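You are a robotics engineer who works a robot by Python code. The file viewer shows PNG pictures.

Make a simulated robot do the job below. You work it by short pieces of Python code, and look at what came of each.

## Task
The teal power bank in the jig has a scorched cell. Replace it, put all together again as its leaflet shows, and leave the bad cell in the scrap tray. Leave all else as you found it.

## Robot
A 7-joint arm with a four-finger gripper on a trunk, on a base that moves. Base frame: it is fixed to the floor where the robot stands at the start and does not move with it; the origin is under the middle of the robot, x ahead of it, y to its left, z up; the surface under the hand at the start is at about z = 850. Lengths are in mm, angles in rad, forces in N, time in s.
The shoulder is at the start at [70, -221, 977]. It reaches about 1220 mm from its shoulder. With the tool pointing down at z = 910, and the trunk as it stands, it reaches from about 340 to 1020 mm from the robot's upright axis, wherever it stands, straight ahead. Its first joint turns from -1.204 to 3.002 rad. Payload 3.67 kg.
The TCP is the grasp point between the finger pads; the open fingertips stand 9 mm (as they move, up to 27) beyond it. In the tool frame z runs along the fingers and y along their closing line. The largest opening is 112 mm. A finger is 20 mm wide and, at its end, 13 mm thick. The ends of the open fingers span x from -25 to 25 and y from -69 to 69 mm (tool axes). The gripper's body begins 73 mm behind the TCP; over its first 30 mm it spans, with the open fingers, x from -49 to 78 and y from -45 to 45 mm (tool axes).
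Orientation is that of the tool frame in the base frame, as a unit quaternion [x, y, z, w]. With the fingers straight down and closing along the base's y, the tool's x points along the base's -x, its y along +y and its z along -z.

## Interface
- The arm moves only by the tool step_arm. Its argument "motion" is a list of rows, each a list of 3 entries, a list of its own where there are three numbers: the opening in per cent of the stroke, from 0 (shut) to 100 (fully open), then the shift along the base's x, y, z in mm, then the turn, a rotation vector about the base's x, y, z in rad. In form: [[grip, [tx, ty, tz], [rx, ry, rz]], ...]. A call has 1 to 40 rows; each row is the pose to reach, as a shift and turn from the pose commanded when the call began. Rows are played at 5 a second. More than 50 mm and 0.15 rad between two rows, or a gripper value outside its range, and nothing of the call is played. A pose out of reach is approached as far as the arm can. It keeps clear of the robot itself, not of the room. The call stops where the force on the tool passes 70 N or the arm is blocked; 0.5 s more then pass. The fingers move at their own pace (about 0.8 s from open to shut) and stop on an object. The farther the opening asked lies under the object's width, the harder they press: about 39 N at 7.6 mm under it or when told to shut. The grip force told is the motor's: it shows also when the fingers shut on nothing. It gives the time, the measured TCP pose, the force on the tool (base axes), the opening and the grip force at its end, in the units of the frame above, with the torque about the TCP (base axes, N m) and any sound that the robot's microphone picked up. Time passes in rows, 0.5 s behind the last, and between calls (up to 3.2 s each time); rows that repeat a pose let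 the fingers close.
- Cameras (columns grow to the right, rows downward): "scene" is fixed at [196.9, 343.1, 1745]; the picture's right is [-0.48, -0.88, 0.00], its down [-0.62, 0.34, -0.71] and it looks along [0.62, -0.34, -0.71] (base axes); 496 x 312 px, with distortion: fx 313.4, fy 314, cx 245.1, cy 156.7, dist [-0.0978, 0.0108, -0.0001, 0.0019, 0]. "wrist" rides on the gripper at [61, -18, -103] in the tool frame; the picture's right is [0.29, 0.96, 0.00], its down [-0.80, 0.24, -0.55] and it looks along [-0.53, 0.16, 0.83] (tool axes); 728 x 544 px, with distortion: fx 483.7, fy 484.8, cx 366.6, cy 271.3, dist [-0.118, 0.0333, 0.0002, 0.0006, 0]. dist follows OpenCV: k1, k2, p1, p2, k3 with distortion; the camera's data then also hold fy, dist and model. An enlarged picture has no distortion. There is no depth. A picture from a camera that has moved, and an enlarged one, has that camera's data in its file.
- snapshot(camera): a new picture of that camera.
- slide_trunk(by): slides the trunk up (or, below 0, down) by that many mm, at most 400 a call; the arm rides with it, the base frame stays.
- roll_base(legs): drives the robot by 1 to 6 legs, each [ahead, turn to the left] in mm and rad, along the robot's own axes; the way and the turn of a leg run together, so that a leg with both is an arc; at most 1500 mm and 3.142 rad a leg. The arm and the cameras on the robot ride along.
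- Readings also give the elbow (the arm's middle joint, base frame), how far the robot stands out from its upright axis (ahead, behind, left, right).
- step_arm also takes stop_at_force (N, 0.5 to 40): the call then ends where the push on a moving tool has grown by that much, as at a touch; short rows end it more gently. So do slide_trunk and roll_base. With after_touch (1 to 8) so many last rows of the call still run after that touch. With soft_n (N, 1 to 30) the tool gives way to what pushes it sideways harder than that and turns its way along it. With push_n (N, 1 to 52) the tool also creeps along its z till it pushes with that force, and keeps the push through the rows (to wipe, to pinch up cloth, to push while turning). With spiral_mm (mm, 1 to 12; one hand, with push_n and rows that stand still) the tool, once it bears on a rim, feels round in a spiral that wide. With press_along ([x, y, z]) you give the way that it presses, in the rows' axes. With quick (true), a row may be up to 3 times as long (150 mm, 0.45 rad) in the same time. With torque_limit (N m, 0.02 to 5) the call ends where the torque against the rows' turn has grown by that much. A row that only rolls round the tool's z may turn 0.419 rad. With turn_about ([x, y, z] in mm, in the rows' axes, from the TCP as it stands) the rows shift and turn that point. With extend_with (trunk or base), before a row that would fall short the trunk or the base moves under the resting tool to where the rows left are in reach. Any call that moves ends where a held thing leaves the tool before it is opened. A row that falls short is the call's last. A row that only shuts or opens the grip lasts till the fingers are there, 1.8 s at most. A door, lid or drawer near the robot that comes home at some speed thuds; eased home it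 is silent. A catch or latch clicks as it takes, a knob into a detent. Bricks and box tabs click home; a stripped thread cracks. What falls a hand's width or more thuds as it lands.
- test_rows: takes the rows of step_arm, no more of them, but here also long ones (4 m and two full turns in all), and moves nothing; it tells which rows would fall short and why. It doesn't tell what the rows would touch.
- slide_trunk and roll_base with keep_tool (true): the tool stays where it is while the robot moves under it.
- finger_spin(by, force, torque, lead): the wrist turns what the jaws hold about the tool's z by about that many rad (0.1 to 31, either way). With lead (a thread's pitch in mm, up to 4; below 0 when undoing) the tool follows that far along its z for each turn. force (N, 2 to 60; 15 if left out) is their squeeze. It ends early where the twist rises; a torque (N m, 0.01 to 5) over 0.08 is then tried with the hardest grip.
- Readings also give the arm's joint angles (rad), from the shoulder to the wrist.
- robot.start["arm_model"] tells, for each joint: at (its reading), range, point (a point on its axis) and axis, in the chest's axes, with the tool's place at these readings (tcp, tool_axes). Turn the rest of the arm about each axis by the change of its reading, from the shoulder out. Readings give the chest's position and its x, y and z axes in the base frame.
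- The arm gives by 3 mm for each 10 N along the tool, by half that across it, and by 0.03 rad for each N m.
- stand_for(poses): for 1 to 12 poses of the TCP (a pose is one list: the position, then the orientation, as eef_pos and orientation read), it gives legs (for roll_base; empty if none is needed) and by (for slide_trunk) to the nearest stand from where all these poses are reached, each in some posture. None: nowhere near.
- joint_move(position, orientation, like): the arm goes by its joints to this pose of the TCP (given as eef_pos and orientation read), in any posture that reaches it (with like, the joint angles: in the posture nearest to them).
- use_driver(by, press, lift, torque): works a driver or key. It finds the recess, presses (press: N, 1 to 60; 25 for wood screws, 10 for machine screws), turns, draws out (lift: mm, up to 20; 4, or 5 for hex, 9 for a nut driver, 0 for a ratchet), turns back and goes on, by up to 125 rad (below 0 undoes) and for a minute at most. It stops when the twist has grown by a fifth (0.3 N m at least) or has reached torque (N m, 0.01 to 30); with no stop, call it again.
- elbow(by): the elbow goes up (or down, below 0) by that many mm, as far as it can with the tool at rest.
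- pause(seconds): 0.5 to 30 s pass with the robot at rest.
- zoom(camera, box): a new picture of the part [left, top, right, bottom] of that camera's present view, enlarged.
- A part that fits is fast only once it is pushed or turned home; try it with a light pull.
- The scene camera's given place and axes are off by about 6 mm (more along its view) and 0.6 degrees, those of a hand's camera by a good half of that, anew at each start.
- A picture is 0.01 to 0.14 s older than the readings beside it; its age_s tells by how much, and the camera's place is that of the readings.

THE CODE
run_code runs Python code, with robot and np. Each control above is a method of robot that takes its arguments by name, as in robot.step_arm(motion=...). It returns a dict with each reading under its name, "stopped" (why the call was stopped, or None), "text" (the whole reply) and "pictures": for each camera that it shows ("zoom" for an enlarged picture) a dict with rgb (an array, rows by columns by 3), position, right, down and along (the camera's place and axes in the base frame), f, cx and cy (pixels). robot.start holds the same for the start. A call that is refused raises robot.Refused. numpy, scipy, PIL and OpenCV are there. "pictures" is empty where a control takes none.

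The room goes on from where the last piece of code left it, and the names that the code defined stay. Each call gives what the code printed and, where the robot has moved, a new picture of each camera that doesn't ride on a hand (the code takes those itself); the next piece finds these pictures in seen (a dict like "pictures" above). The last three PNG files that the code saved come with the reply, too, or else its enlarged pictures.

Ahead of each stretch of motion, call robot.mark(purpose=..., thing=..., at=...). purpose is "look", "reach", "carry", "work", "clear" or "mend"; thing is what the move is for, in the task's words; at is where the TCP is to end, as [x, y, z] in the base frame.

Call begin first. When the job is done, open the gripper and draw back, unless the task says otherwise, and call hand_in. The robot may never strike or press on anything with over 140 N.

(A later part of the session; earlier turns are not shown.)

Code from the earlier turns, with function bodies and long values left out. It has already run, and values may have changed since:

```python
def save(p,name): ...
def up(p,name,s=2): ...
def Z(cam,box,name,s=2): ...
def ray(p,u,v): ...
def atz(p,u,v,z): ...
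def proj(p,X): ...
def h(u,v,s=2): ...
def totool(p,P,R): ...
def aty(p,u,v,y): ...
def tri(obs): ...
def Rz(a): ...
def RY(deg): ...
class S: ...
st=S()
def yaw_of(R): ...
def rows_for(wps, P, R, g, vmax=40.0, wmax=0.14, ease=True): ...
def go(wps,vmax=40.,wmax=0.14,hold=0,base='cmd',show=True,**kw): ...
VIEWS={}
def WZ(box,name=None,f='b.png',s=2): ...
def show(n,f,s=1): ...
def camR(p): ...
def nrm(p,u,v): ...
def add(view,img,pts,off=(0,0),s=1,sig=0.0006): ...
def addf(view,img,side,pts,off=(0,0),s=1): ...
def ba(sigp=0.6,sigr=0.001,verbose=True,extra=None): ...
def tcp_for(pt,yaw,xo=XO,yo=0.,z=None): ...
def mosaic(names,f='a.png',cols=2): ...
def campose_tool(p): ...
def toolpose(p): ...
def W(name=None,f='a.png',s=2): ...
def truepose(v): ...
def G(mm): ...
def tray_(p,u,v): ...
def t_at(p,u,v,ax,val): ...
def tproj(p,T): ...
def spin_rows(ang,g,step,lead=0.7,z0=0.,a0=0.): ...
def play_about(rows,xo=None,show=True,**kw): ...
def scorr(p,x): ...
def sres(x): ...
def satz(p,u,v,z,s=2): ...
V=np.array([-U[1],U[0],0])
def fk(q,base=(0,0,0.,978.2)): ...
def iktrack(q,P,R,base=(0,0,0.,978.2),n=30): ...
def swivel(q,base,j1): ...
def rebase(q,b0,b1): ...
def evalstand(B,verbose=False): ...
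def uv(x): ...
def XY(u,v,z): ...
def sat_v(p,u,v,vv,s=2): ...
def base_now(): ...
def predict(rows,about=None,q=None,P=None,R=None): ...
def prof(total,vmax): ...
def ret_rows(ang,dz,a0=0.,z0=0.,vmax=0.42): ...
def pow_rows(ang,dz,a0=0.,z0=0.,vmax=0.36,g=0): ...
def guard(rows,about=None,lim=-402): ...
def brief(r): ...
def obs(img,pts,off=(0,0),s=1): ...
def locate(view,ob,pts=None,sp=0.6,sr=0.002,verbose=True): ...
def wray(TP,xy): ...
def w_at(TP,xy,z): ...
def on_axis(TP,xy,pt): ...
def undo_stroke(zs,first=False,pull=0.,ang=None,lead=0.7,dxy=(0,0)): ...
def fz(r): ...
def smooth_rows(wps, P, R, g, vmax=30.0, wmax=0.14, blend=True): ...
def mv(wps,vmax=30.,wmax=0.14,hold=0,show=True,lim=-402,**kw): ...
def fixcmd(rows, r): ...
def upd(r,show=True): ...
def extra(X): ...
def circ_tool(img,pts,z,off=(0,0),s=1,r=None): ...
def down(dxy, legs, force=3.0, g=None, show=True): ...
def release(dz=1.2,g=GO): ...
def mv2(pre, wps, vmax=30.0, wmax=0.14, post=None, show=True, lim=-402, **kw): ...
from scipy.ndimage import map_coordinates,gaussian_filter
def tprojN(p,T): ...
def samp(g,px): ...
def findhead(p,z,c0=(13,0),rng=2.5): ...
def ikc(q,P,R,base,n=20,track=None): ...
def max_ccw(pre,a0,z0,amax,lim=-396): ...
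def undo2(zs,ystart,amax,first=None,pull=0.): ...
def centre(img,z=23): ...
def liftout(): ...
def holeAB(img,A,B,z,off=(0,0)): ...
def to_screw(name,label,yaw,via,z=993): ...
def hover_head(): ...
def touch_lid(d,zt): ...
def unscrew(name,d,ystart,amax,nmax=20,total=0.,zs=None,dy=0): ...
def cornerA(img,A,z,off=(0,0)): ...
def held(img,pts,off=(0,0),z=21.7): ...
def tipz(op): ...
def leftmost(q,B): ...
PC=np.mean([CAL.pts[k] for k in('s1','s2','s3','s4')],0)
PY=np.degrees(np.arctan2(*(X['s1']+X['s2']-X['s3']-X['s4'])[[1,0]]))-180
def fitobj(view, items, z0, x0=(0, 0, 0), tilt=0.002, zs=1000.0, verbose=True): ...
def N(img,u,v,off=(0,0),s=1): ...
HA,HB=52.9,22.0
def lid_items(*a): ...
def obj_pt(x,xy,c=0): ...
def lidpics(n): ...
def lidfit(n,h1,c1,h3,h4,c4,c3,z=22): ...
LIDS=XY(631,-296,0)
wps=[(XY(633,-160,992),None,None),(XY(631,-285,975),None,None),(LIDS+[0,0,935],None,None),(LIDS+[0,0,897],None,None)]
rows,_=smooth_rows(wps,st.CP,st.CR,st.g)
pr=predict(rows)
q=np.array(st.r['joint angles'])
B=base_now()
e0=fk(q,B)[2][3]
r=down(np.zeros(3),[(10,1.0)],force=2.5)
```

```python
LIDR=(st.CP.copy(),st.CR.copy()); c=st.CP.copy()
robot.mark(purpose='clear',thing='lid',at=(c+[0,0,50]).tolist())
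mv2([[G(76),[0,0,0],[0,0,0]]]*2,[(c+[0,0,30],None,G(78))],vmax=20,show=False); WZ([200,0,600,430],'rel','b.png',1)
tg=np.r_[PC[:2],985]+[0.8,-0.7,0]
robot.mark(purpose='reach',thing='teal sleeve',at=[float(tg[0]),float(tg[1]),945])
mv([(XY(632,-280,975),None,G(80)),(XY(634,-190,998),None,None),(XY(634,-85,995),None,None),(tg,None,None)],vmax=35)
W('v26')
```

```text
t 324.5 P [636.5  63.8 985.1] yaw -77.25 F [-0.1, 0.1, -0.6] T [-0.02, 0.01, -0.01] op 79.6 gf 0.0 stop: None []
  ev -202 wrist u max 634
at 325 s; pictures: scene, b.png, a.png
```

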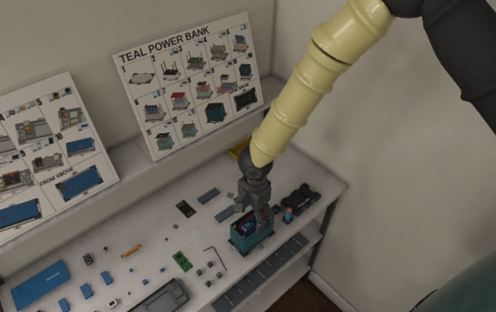

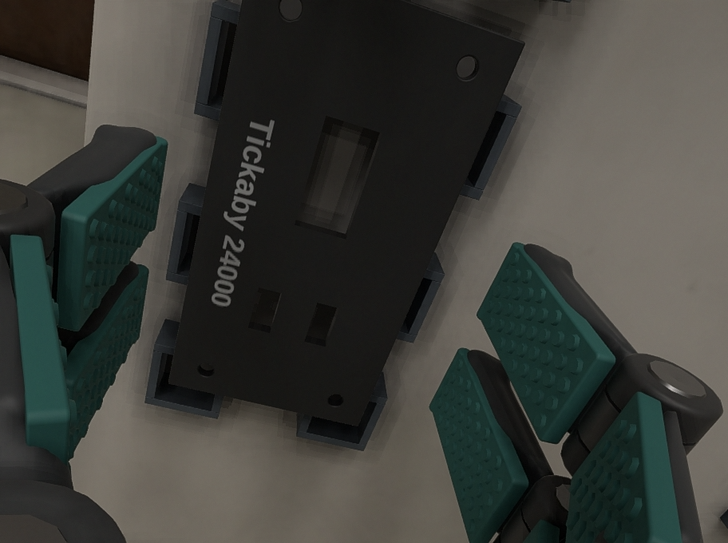

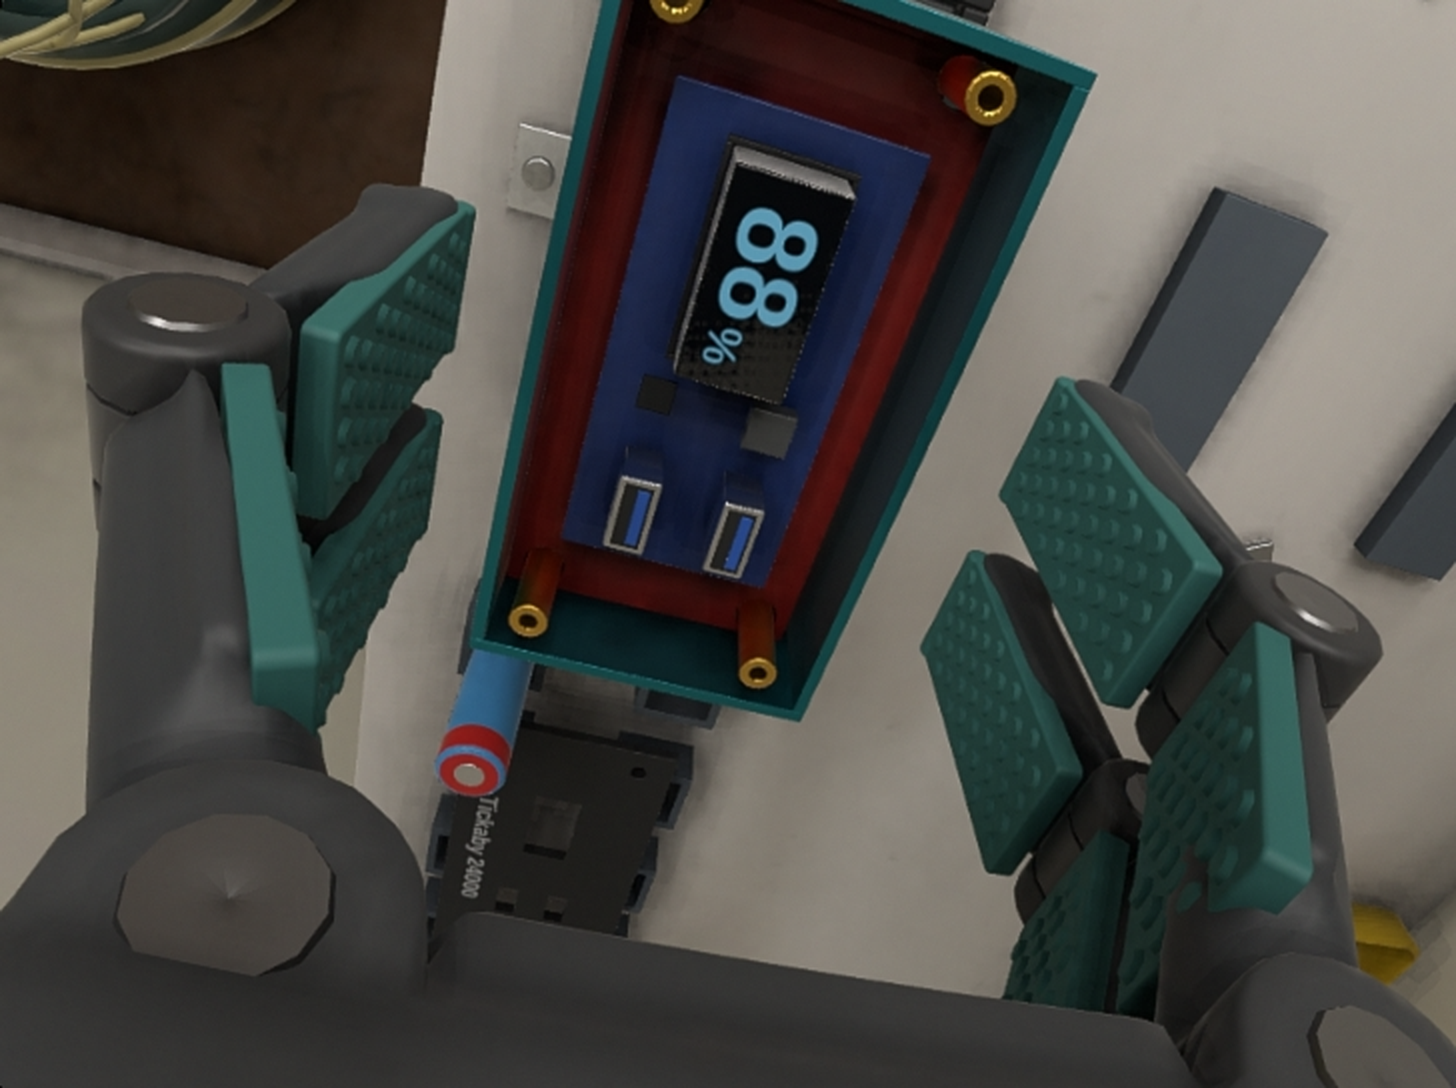

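```python
WZ([450,10,570,100],'v26a',None); WZ([225,260,415,380],'v26b',None); WZ([285,0,405,90],'v26c',None); WZ([260,20,480,300],'v26d',None); mosaic(['v26a','v26b','v26c','v26d'])
```

```text
at 325 s; pictures: a.png
```

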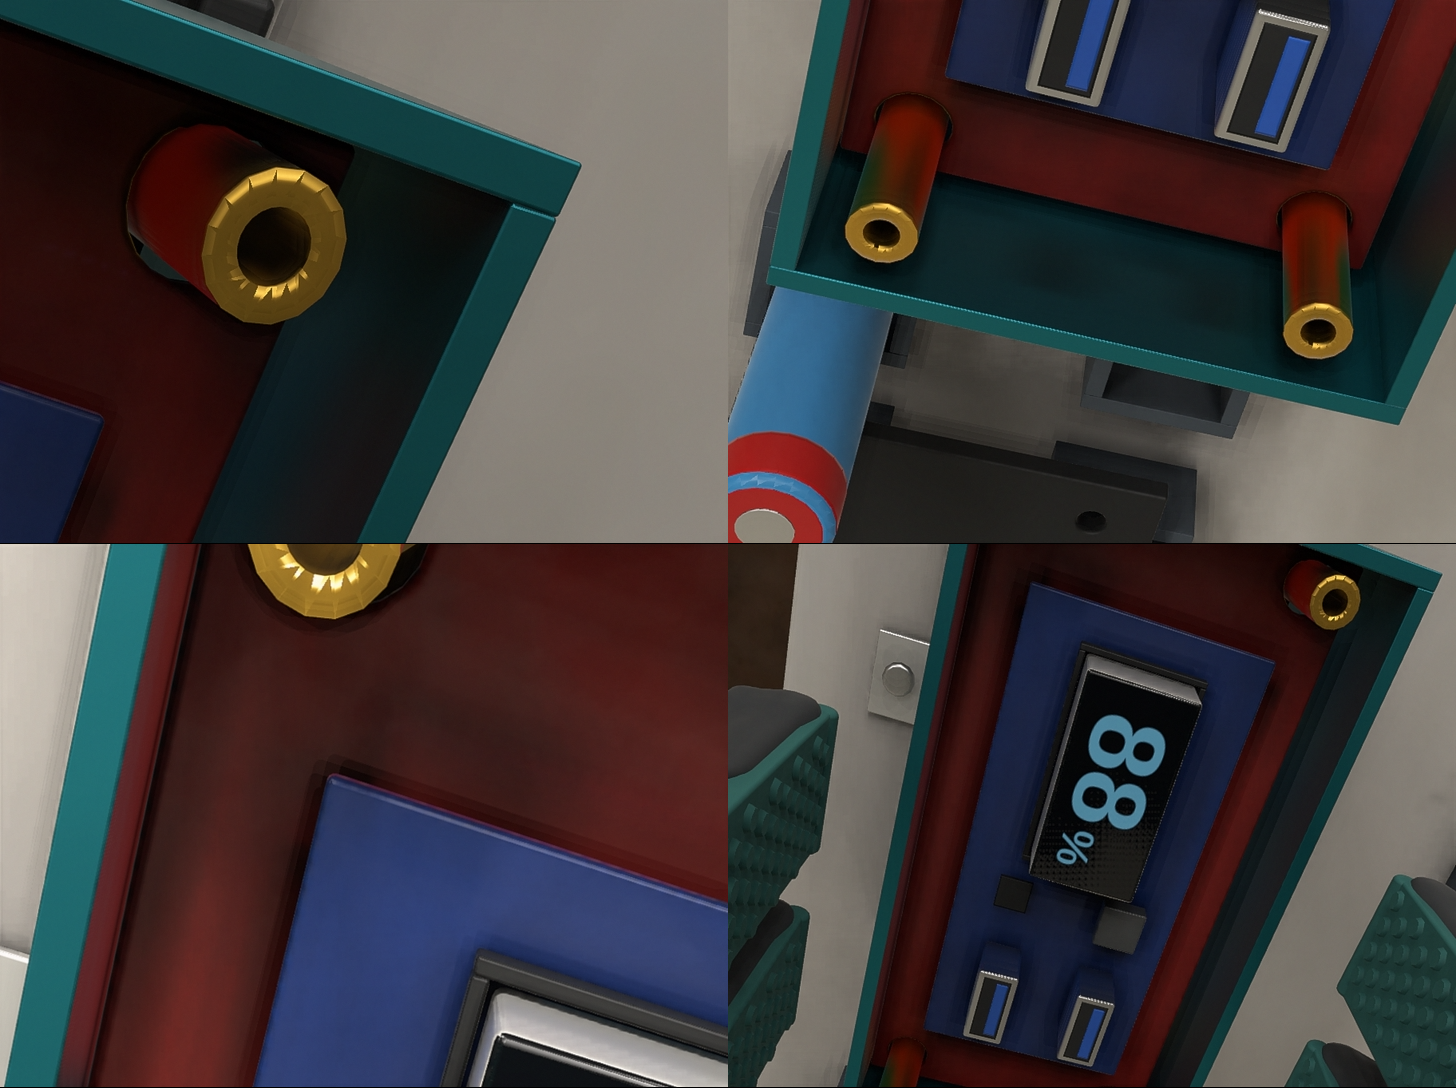

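```python
it=[((HA,HB,0),N('v26a',274,246)),((-HA,-HB,0),N('v26b',882,233,(728,0))),((-HA,HB,0),N('v26b',1318,331,(728,0)))]
xp=fitobj('v26',it,37)
print('sleeve outer',[obj_pt(xp,q).round(2) for q in(N('v26a',581,165),N('v26b',768,283,(728,0)),N('v26b',1399,424,(728,0)))],'inner',obj_pt(xp,N('v26a',513,203)).round(2))
print('post r',obj_pt(xp,N('v26a',346,240)).round(2),obj_pt(xp,N('v26a',203,255)).round(2),'bore',obj_pt(xp,N('v26a',311,243)).round(2),obj_pt(xp,N('v26a',237,252)).round(2))
for c in(18,20,22,24):
    print(c,'red',[obj_pt(xp,q,c).round(1)[:2] for q in(N('v26a',354,150),N('v26b',840,149,(728,0)),N('v26b',1363,267,(728,0)))],'holes',[obj_pt(xp,q,c).round(1)[:2] for q in(N('v26b',912,122,(728,0)),N('v26b',1315,219,(728,0)))])
for c in(12,14,16):
    print(c,'blue',[obj_pt(xp,q,c).round(1)[:2] for q in(N('v26a',104,417),N('v26c',329,775,(0,544)),N('v26b',946,77,(728,0)),N('v26b',1329,169,(728,0)))])
print(st.P,campose_tool(VIEWS['v26'])[0],st.CP)
```

```text
obj in tool [ 1.   -0.8  37.08] turn about tool z 0.03 deg tilt [0.0012 0.0011] res [-0.1  0.1 -0.4 -0.5  0.6  0.4]
sleeve outer [array([60.35, 34.61,  0.  ]), array([-62.28, -31.59,   0.  ]), array([-62.58,  33.74,   0.  ])] inner [57.93 32.27  0.  ]
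post r [54.15 25.25  0.  ] [51.56 18.86  0.  ] bore [53.54 23.68  0.  ] [52.15 20.39  0.  ]
18 red [array([57.3, 29.2]), array([-58. , -28.8]), array([-57.5,  28.9])] holes [array([-52.4, -22.1]), array([-52.6,  21.9])]
20 red [array([57.3, 29.8]), array([-59.5, -28.9]), array([-59. ,  29.5])] holes [array([-53.9, -22.2]), array([-54.1,  22.4])]
22 red [array([57.2, 30.3]), array([-61.1, -29.1]), array([-60.5,  30.1])] holes [array([-55.3, -22.2]), array([-55.6,  22.9])]
24 red [array([57.2, 30.9]), array([-62.6, -29.2]), array([-62.1,  30.7])] holes [array([-56.8, -22.3]), array([-57. ,  23.4])]
12 blue [array([41.7, 20.1]), array([ 41.8, -19.5]), array([-41.8, -19.7]), array([-41.7,  19.9])]
14 blue [array([41.4, 20.6]), array([ 41.5, -19.5]), array([-43.1, -19.7]), array([-43.1,  20.4])]
16 blue [array([41.1, 21.1]), array([ 41.2, -19.5]), array([-44.5, -19.7]), array([-44.5,  20.9])]
[636.5  63.8 985.1] [635.82553809  65.63628017 984.8147061 ] [636.30044462  64.73492257 985.        ]
at 325 s; pictures: none, as the robot has not moved
```

```python
d=st.CR@np.array([0.0,-0.8,37.08+2.0])
mv2([],[(st.CP+d*[1,1,0.3],None,G(77)),(st.CP+d,None,G(74))],vmax=16,post=[G(74),G(67),G(61),G(61),G(61)])
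W('v27',None); WZ([500,0,728,170],'v27a',None); WZ([180,320,460,460],'v27b',None); mosaic(['v27a','v27b','v27'])
```

```text
t 327.2 P [637.   65.  946.7] yaw -77.25 F [-0.4, 0.0, -0.1] T [0.03, -0.03, -0.01] op 66.0 gf 22.5 stop: None ['mean force: [-0.14, 0.17, 0.09]']
  ev -196 wrist u max 632
at 327 s; pictures: scene, a.png
```

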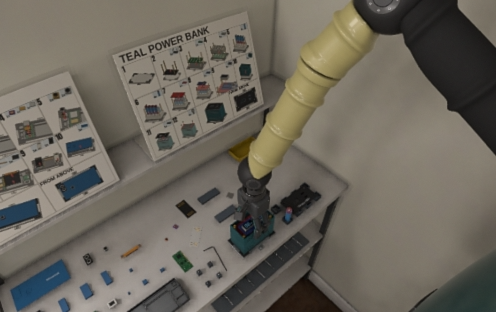

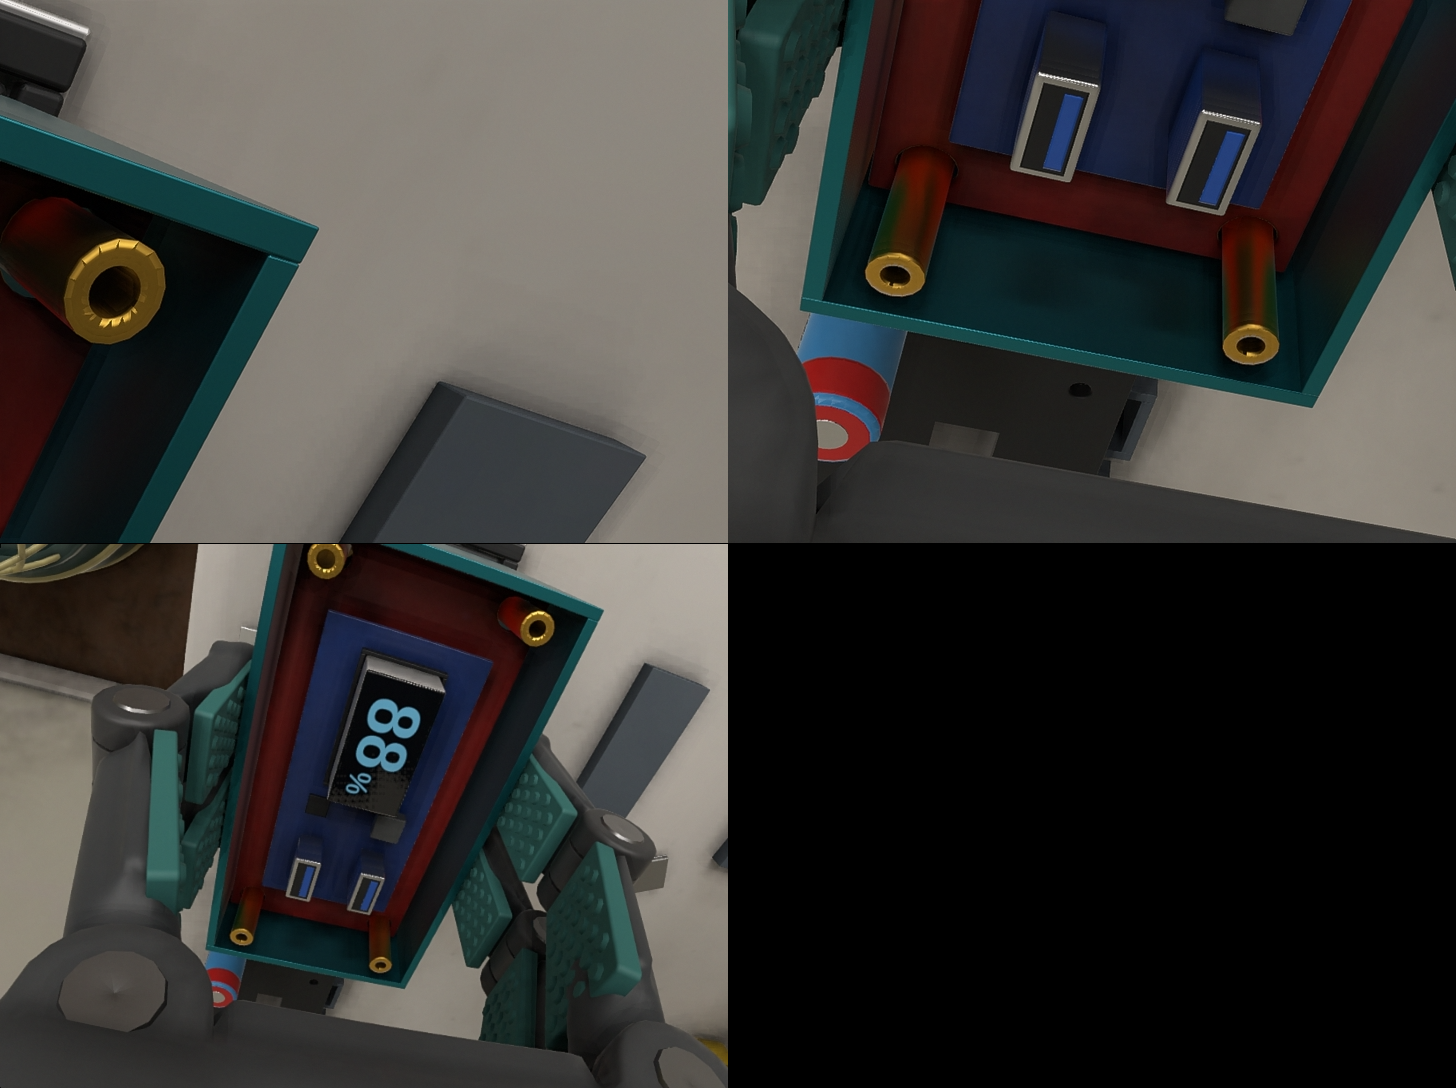

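```python
SA,SB=61.45,32.9
it=[((HA,HB,0),N('v27a',114.5,290)),((-HA,-HB,0),N('v27b',895,274,(728,0))),((-HA,HB,0),N('v27b',1251,344,(728,0)))]
xp=fitobj('v27',it,-2)
it=[((SA,SB,0),N('v27a',319,228)),((-SA,-SB,0),N('v27b',801,310,(728,0))),((-SA,SB,0),N('v27b',1312,407,(728,0)))]
xs_=fitobj('v27',it,-2)
d=st.CR@np.r_[xp[:2]-xs_[:2],0]; print(d)
SLV=(st.CP+d,st.CR.copy(),xs_.copy())
robot.mark(purpose='carry',thing='teal sleeve',at=XY(735,-222,936).tolist())
rows=[[st.g,(d*min(1,i/2)+[0,0,z]).tolist(),[0,0,0]] for i,z in enumerate([1,2.5,5]+list(range(10,101,5)),1)]
guard(rows); r=robot.step_arm(motion=rows,stop_at_force=8); upd(r)
if r['stopped']: fixcmd(rows,r)
else: st.CP=st.CP+rows[-1][1]
W('v28',None); WZ([200,0,640,330],'v28a',None); mosaic(['v28','v28a']); Z('scene',[215,185,300,260],'b.png')
```

```text
obj in tool [-0.14 -0.74 -1.81] turn about tool z 0.03 deg tilt [0.0004 0.0009] res [-0.1  0.  -0.1 -0.4  0.2  0.4]
obj in tool [-1.15 -0.09 -1.7 ] turn about tool z -0.00 deg tilt [0.0009 0.0015] res [-0.5  0.7 -2.6 -1.4  3.5  0.3]
[-0.86280427  0.84327368  0.        ]
t 332.0 P [ 635.1   64.3 1047. ] yaw -77.25 F [0.6, -0.2, -2.2] T [0.0, -0.02, 0.0] op 66.0 gf 22.8 stop: None []
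at 332 s; pictures: scene, a.png, b.png
```

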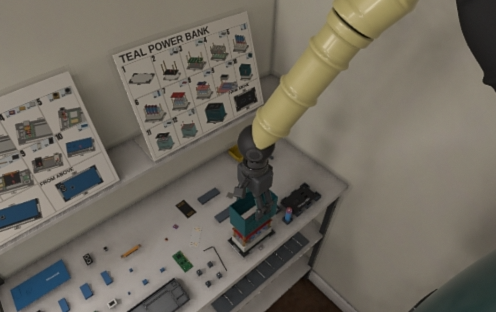

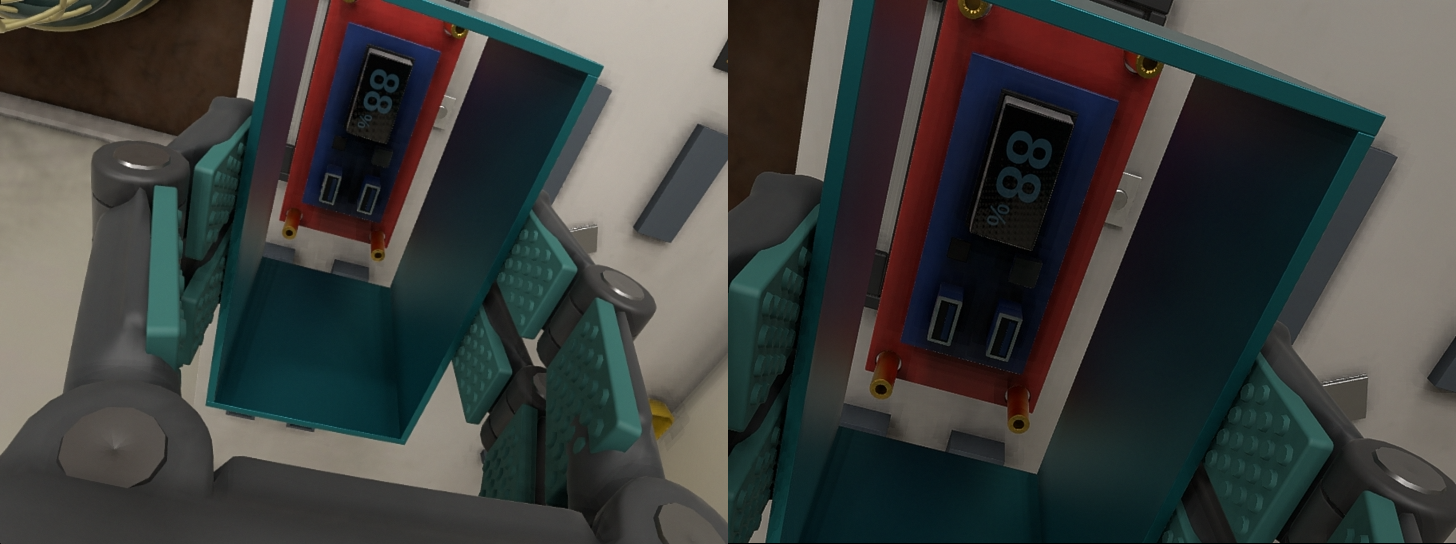

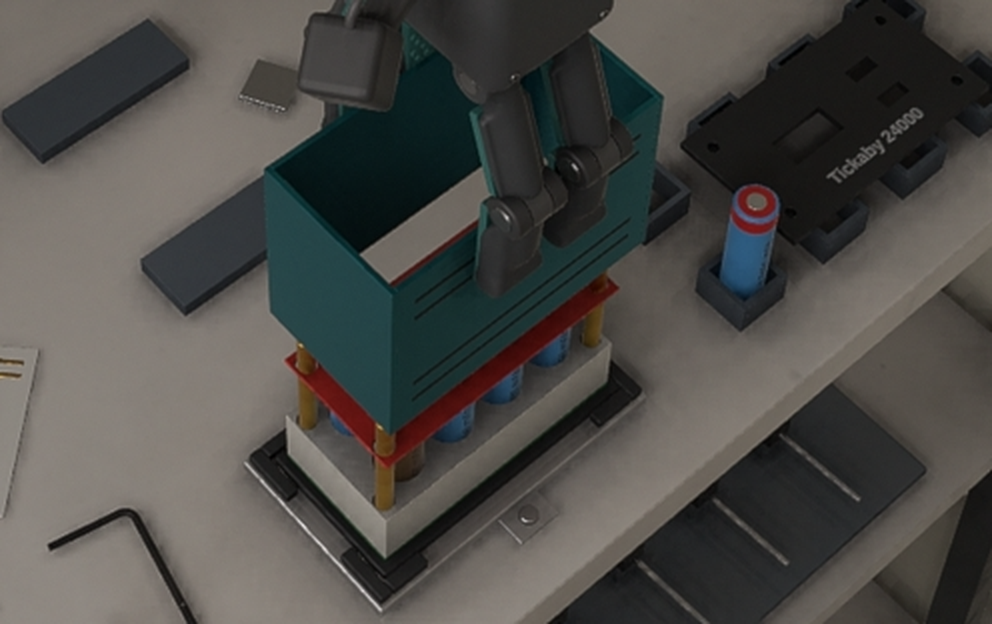

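```python
it=[((58.97,30.45,c),N('v28a',*q,(728,0))) for c,q in()]
for c in(84,86,88): print(c,[obj_pt(xs_,N('v28a',*q,(728,0)),c).round(1) for q in((1195,74),(839,427),(1039,474))])
SLS=XY(735,-228,0)
mv([(XY(690,-150,1048),None,None),(XY(732,-222,1020),None,None),(SLS+[0,0,985],None,None),(SLS+[0,0,942],None,None)],vmax=30)
r=down(np.zeros(3),[(12,1.2)],force=3)
print(st.CP); Z('scene',[215,165,315,260],'b.png')
```

```text
84 [array([55.1, 29.8, 84. ]), array([-58.6, -30.2,  84. ]), array([-58. ,  30.4,  84. ])]
86 [array([55. , 30.4, 86. ]), array([-59.9, -30.4,  86. ]), array([-59.3,  31. ,  86. ])]
88 [array([54.9, 30.9, 88. ]), array([-61.2, -30.5,  88. ]), array([-60.6,  31.5,  88. ])]
t 334.4 P [767.2 -61.1 942.4] yaw -77.25 F [0.8, 0.2, -1.3] T [0.0, 0.03, 0.0] op 66.0 gf 22.2 stop: None []
  ev -339 wrist u max 735
t 336.5 P [767.3 -60.5 935. ] yaw -77.25 F [0.0, 0.0, -1.9] T [0.01, -0.02, -0.05] op 66.0 gf 22.7 stop: stopped in row 8: the force on the tool changed by as much as was asked; the commanded pose now lies on the row's line, as far along as the tool got []
  went down 6.9
[767.14282439 -60.83491582 935.1038729 ]
at 336 s; pictures: scene, b.png
```

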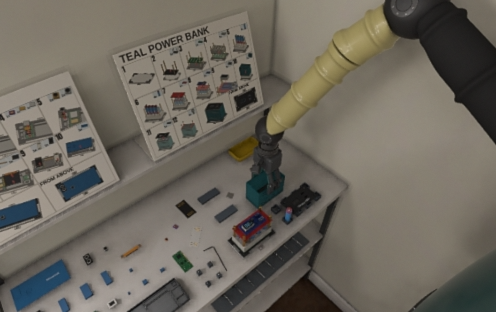

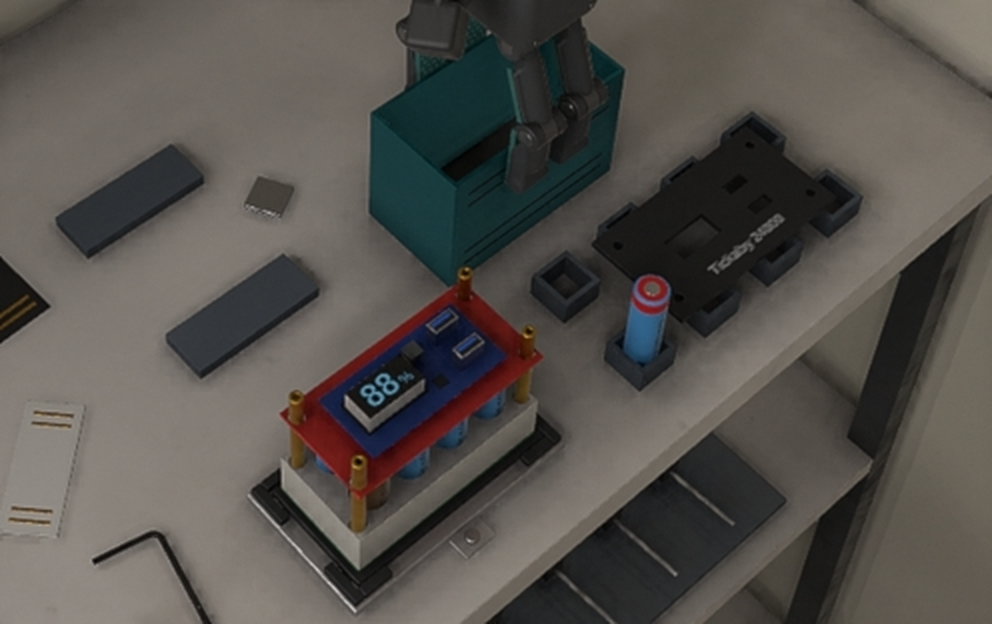

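```python
SLR=(st.CP+[0,0,-0.4],st.CR.copy()); c=st.CP.copy()
robot.mark(purpose='clear',thing='teal sleeve',at=(c+[0,0,45]).tolist())
mv2([[st.g,[0,0,-0.5],[0,0,0]],[G(76),[0,0,-0.5],[0,0,0]],[G(76),[0,0,-0.5],[0,0,0]]],[(c+[0,0,42],None,G(78))],vmax=22,show=False)
W('v29',None)
tg=np.r_[PC[:2],975]+[0.3,-0.3,0]
robot.mark(purpose='reach',thing='red board',at=[float(tg[0]),float(tg[1]),950])
mv([(XY(700,-175,992),None,G(75)),(XY(640,-85,990),None,G(70)),(tg,None,G(70))],vmax=30)
def packpics(n):
    W(n,None); WZ([430,0,600,127],n+'a',None); WZ([215,235,425,392],n+'b',None); mosaic([n+'a',n+'b'])
packpics('v30'); mosaic(['v29','v30'],'b.png')
```

```text
t 340.5 P [635.3  67.4 974.4] yaw -77.50 F [0.1, 0.4, -0.4] T [0.02, -0.05, -0.01] op 70.0 gf 0.1 stop: None []
  ev -202 wrist u max 727
at 341 s; pictures: scene, a.png, b.png
```

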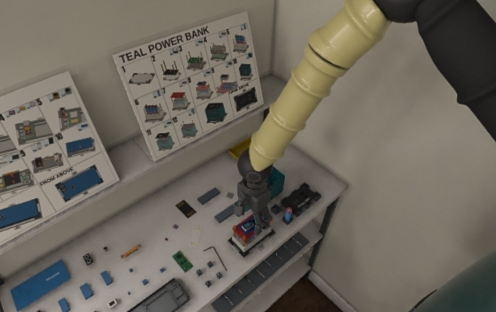

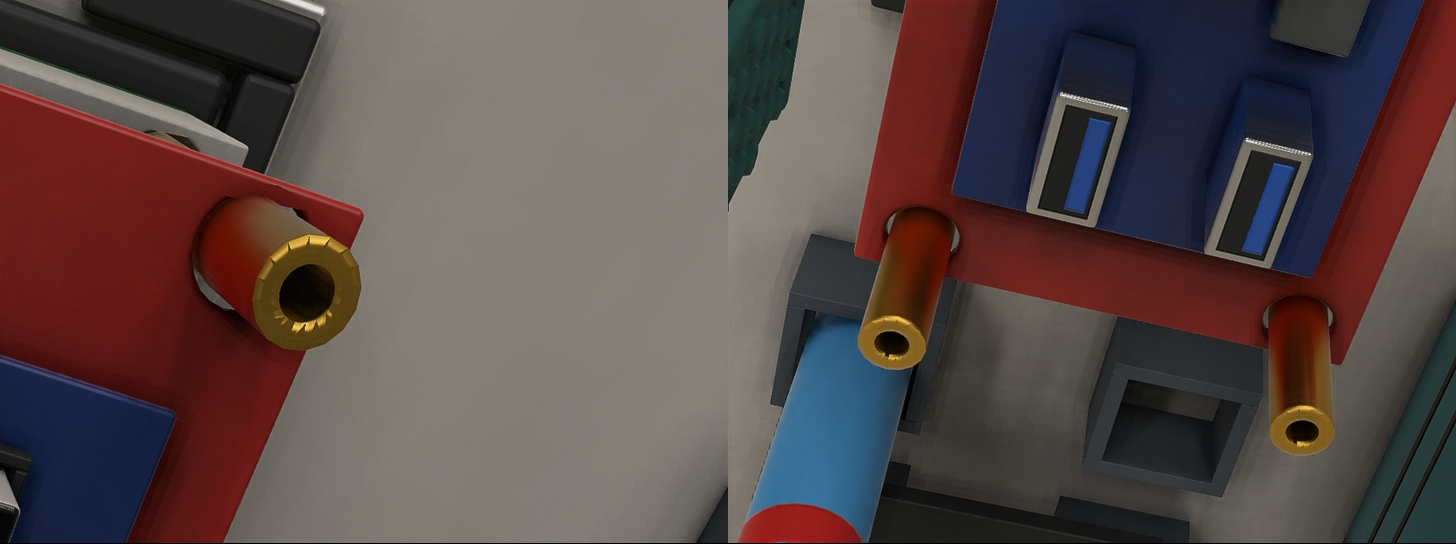

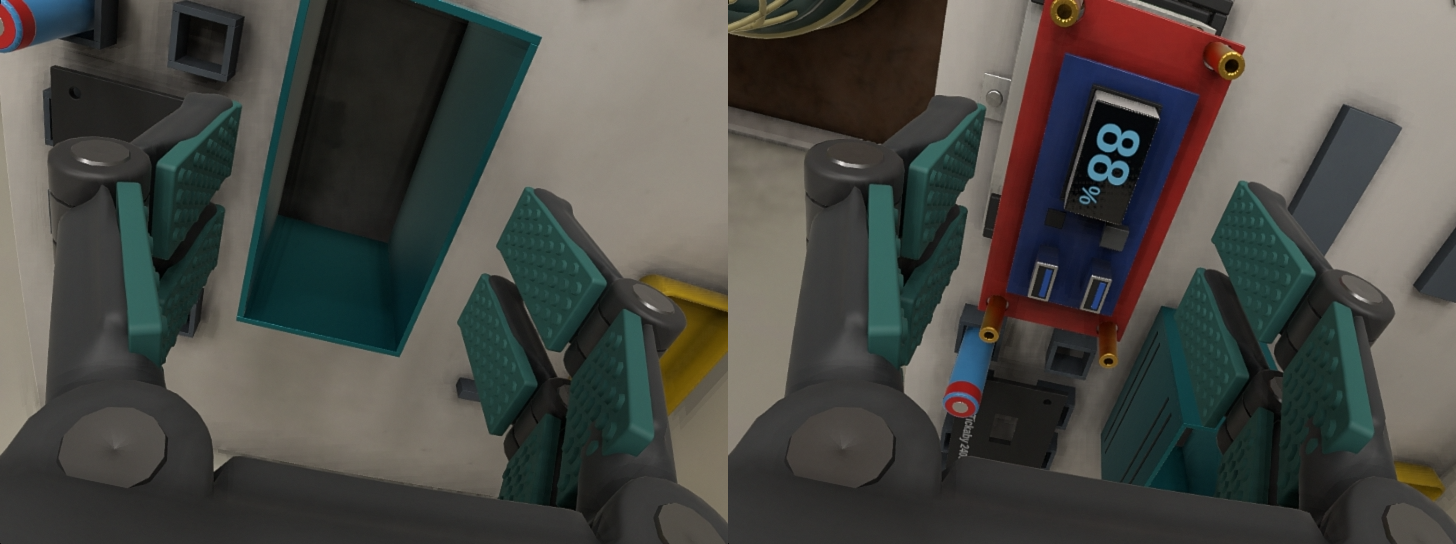

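```python
def findpost(p,c0,z,rng=3):
    im=gaussian_filter(np.asarray(p['rgb'],float),(0.8,0.8,0)); g=np.clip(im[...,1]-im[...,2],0,70)*(im[...,0]>im[...,1])
    th=np.linspace(0,2*np.pi,48,endpoint=False); D=np.stack([np.cos(th),np.sin(th)],1)
    def score(C):
        def ring(r): return samp(g,tprojN(p,np.concatenate([C[:,None,:]+r*D[None],np.full((len(C),48,1),z)],2))).mean(1)
        return ring(2.05)+ring(2.6)+ring(3.25)-ring(1.5)-ring(0.8)-ring(3.75)
    c=np.array(c0,float)
    for r_,n in((rng,int(rng*10)+1),(0.2,17)):
        xs=np.linspace(-r_,r_,n); C=c+np.stack(np.meshgrid(xs,xs),-1).reshape(-1,2); s=score(C); c=C[s.argmax()]
    return tprojN(p,np.r_[c,z]),s.max()
def postfit(n,z,c=(0,0),verbose=True):
    it=[]
    for img,m in((n+'a',(HA,HB,0)),(n+'b',(-HA,-HB,0)),(n+'b',(-HA,HB,0))):
        px,s=findpost(VIEWS[img],np.array(m[:2])+c,z); it.append((m,nrm(VIEWS[img],*px)))
        if verbose: print(px.round(1),round(s),end='; ')
    return fitobj(n,it,z)
xp=postfit('v30',26)
RA,RB=57.7,29.1
for c in(18,18.5,19): print(c,[obj_pt(xp,q,c).round(2)[:2] for q in(N('v30a',365,211),N('v30b',854,256,(728,0)),N('v30b',1340,365,(728,0)))])
dyaw=-np.degrees(xp[3]); print(dyaw)
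d=st.CR@np.r_[xp[:2],xp[2]+18.5-20.5]
mv([(st.CP+d*[1,1,0.3],Rz(np.radians(dyaw))@st.CR,G(68)),(st.CP+d,None,G(64))],vmax=10)
def packpics2(n):
    W(n,None); WZ([460,10,630,137],n+'a',None); WZ([195,285,435,440],n+'b',None); mosaic([n+'a',n+'b'])
packpics2('v31'); xp=postfit('v31',2)
```

```text
[305.5 291.6] 124; [163.9 342.1] 154; [573.8 430. ] 138; obj in tool [-1.55  0.14 26.84] turn about tool z -0.18 deg tilt [0.0007 0.0004] res [-0.1  0.1 -0.4 -0.4  0.5  0.3]
18 [array([57.46, 29.32]), array([-57.94, -28.75]), array([-58.04,  28.69])]
18.5 [array([57.44, 29.48]), array([-58.35, -28.79]), array([-58.45,  28.85])]
19 [array([57.42, 29.64]), array([-58.77, -28.83]), array([-58.87,  29.01])]
0.18139337398341393
t 341.7 P [636.8  63.3 950.6] yaw -76.93 F [0.1, -0.3, -1.1] T [0.0, -0.01, 0.01] op 63.7 gf 0.1 stop: None []
  ev -195 wrist u max 633
[301.2 289.8] 129; [149.5 319.3] 156; [558.6 403.9] 141; obj in tool [ 0.96 -1.26  2.16] turn about tool z 0.33 deg tilt [-0.0003  0.0003] res [-0.1  0.1 -0.5 -0.2  0.6 -0. ]
at 342 s; pictures: scene, a.png
```

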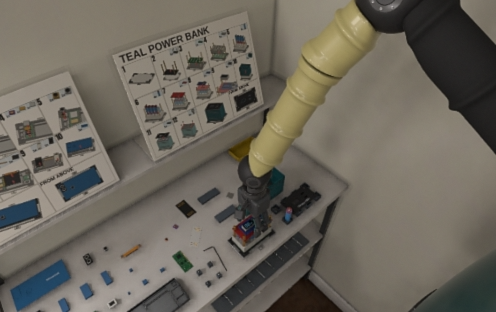

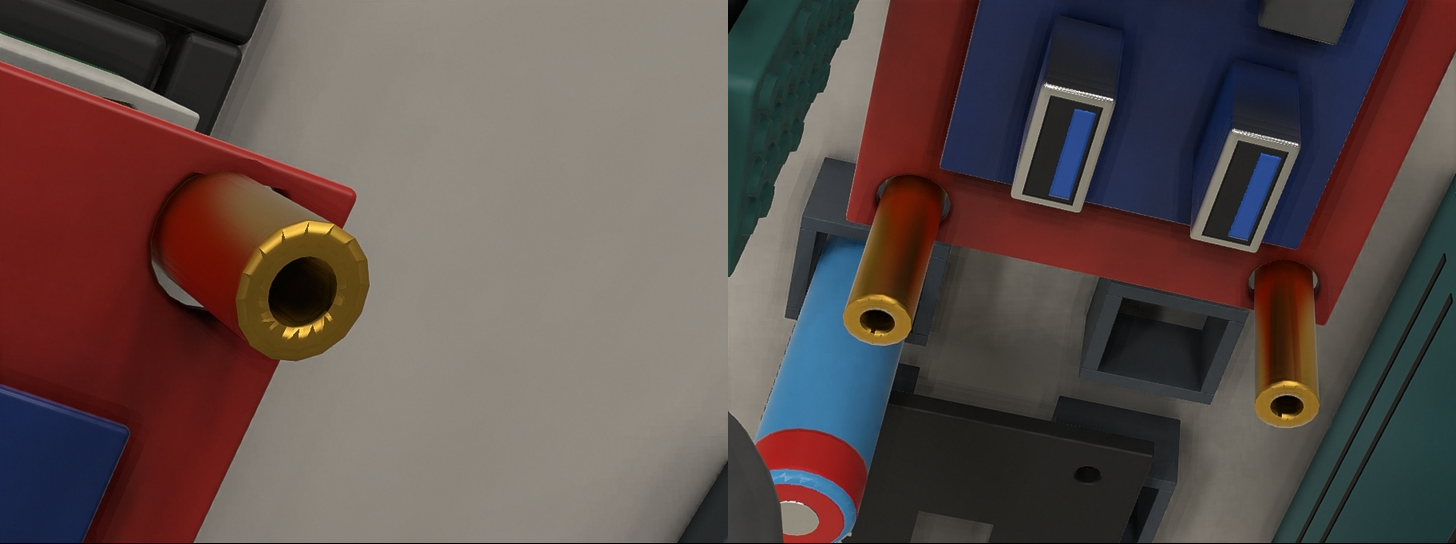

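```python
d=st.CR@np.r_[xp[:2]*0.9,0]; Rn=RY(PY)
go([(st.CP+d,Rn,G(63)),(None,None,G(63)),(None,None,G(59)),(None,None,G(53))],hold=2)
packpics2('v32'); xp=postfit('v32',2)
```

```text
t 343.3 P [635.9  65.  950.5] yaw -77.50 F [-0.2, -0.3, 0.7] T [-0.02, 0.01, -0.01] op 58.1 gf 23.1 stop: None ['mean force: [0.09, -0.12, 0.48]']
[299.8 309.9] 124; [164.3 326.2] 155; [569.7 407.7] 143; obj in tool [-0.23 -0.11  2.93] turn about tool z -0.14 deg tilt [-0.0012 -0.0008] res [-0.   0.1 -0.4 -0.2  0.5  0. ]
at 343 s; pictures: scene, a.png
```

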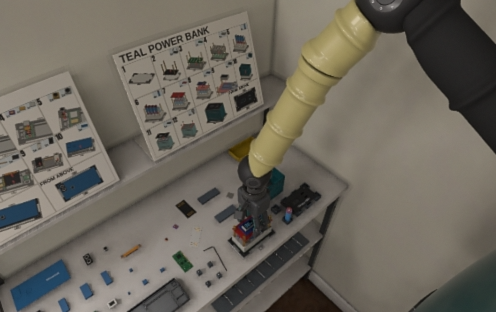

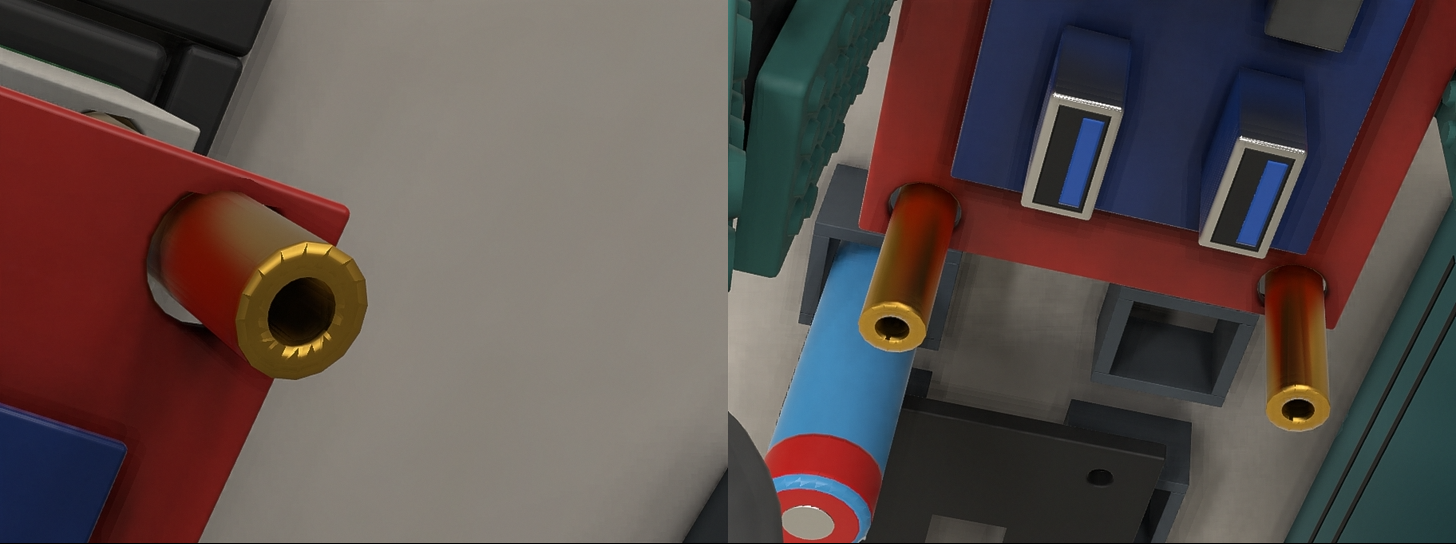

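```python
REDP=(st.CP.copy(),st.CR.copy(),xp.copy())
robot.mark(purpose='carry',thing='red board with blue board and display',at=XY(759,-71,880).tolist())
rows=[[st.g,[0,0,z],[0,0,0]] for z in(0.7,1.5,3,5.5,9,13,17,21,25,29)]
r=robot.step_arm(motion=rows,stop_at_force=5); upd(r)
if r['stopped']: fixcmd(rows,r)
else: st.CP=st.CP+rows[-1][1]
packpics2('v33'); Z('scene',[222,200,292,260],'b.png')
```

```text
t 345.7 P [636.   63.9 979.1] yaw -77.50 F [-0.3, 0.2, -0.3] T [-0.03, -0.01, 0.03] op 58.1 gf 22.6 stop: None []
at 346 s; pictures: scene, a.png, b.png
```

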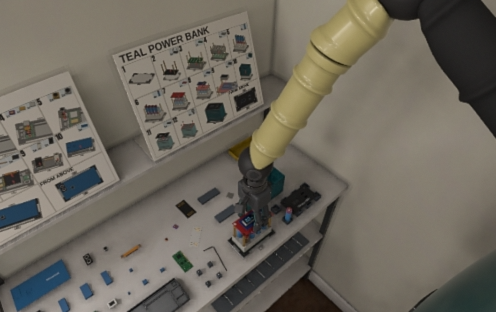

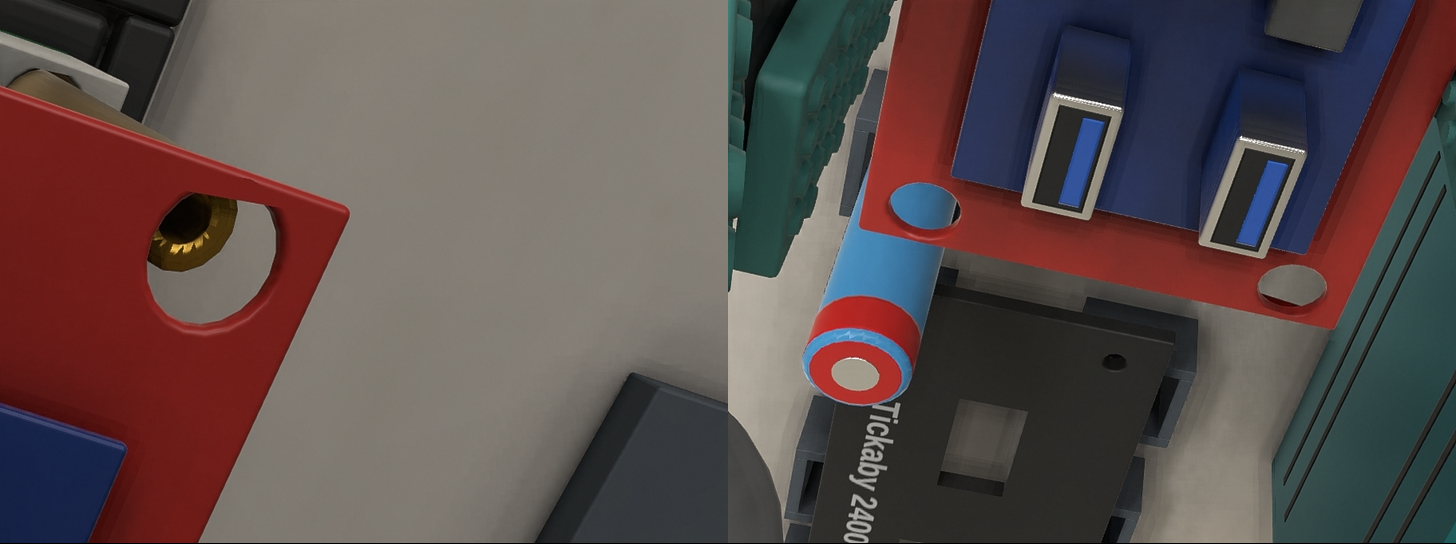

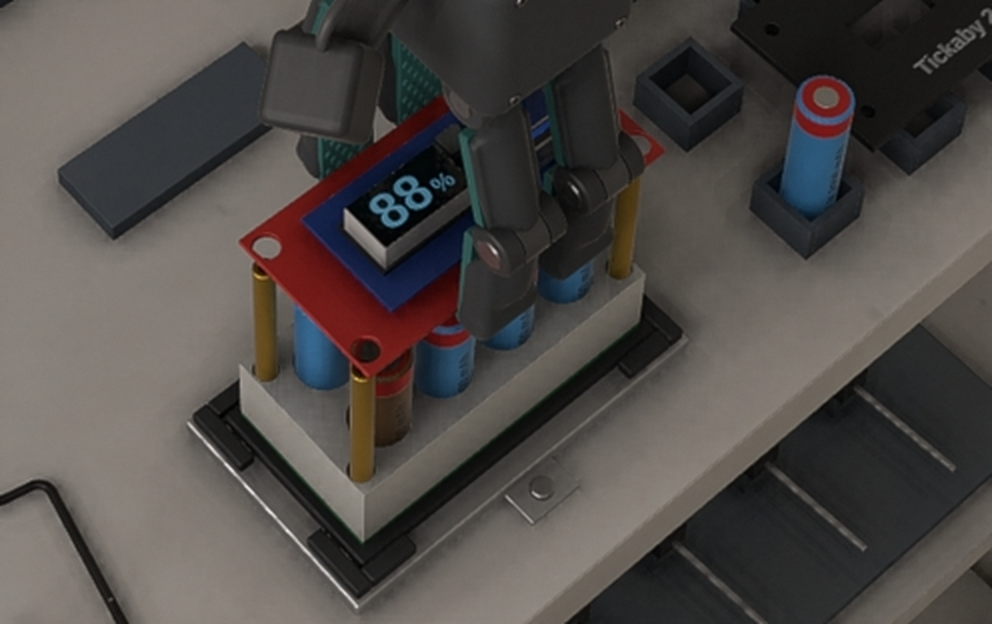

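```python
RDS=XY(759,-70.7,0)
mv([(XY(690,-73,984),None,None),(XY(750,-71,965),None,None),(RDS+[0,0,925],None,None),(RDS+[0,0,887],None,None)],vmax=25)
r=down(np.zeros(3),[(11,1.0)],force=2.2)
print(st.CP); packpics2('v34'); Z('scene',[195,175,305,262],'b.png')
```

```text
t 348.2 P [755.5  98.2 888.9] yaw -77.50 F [-0.1, 0.1, -0.4] T [0.0, 0.0, -0.02] op 58.1 gf 22.9 stop: None []
  ev -217 wrist u max 758
t 350.4 P [756.7  98.  880.8] yaw -77.50 F [-0.5, -0.3, 0.3] T [-0.02, 0.05, 0.0] op 58.1 gf 23.1 stop: stopped in row 8: the force on the tool changed by as much as was asked; the commanded pose now lies on the row's line, as far along as the tool got []
  went down 6.88
[755.9738455   97.89297685 880.12069091]
at 350 s; pictures: scene, a.png, b.png
```

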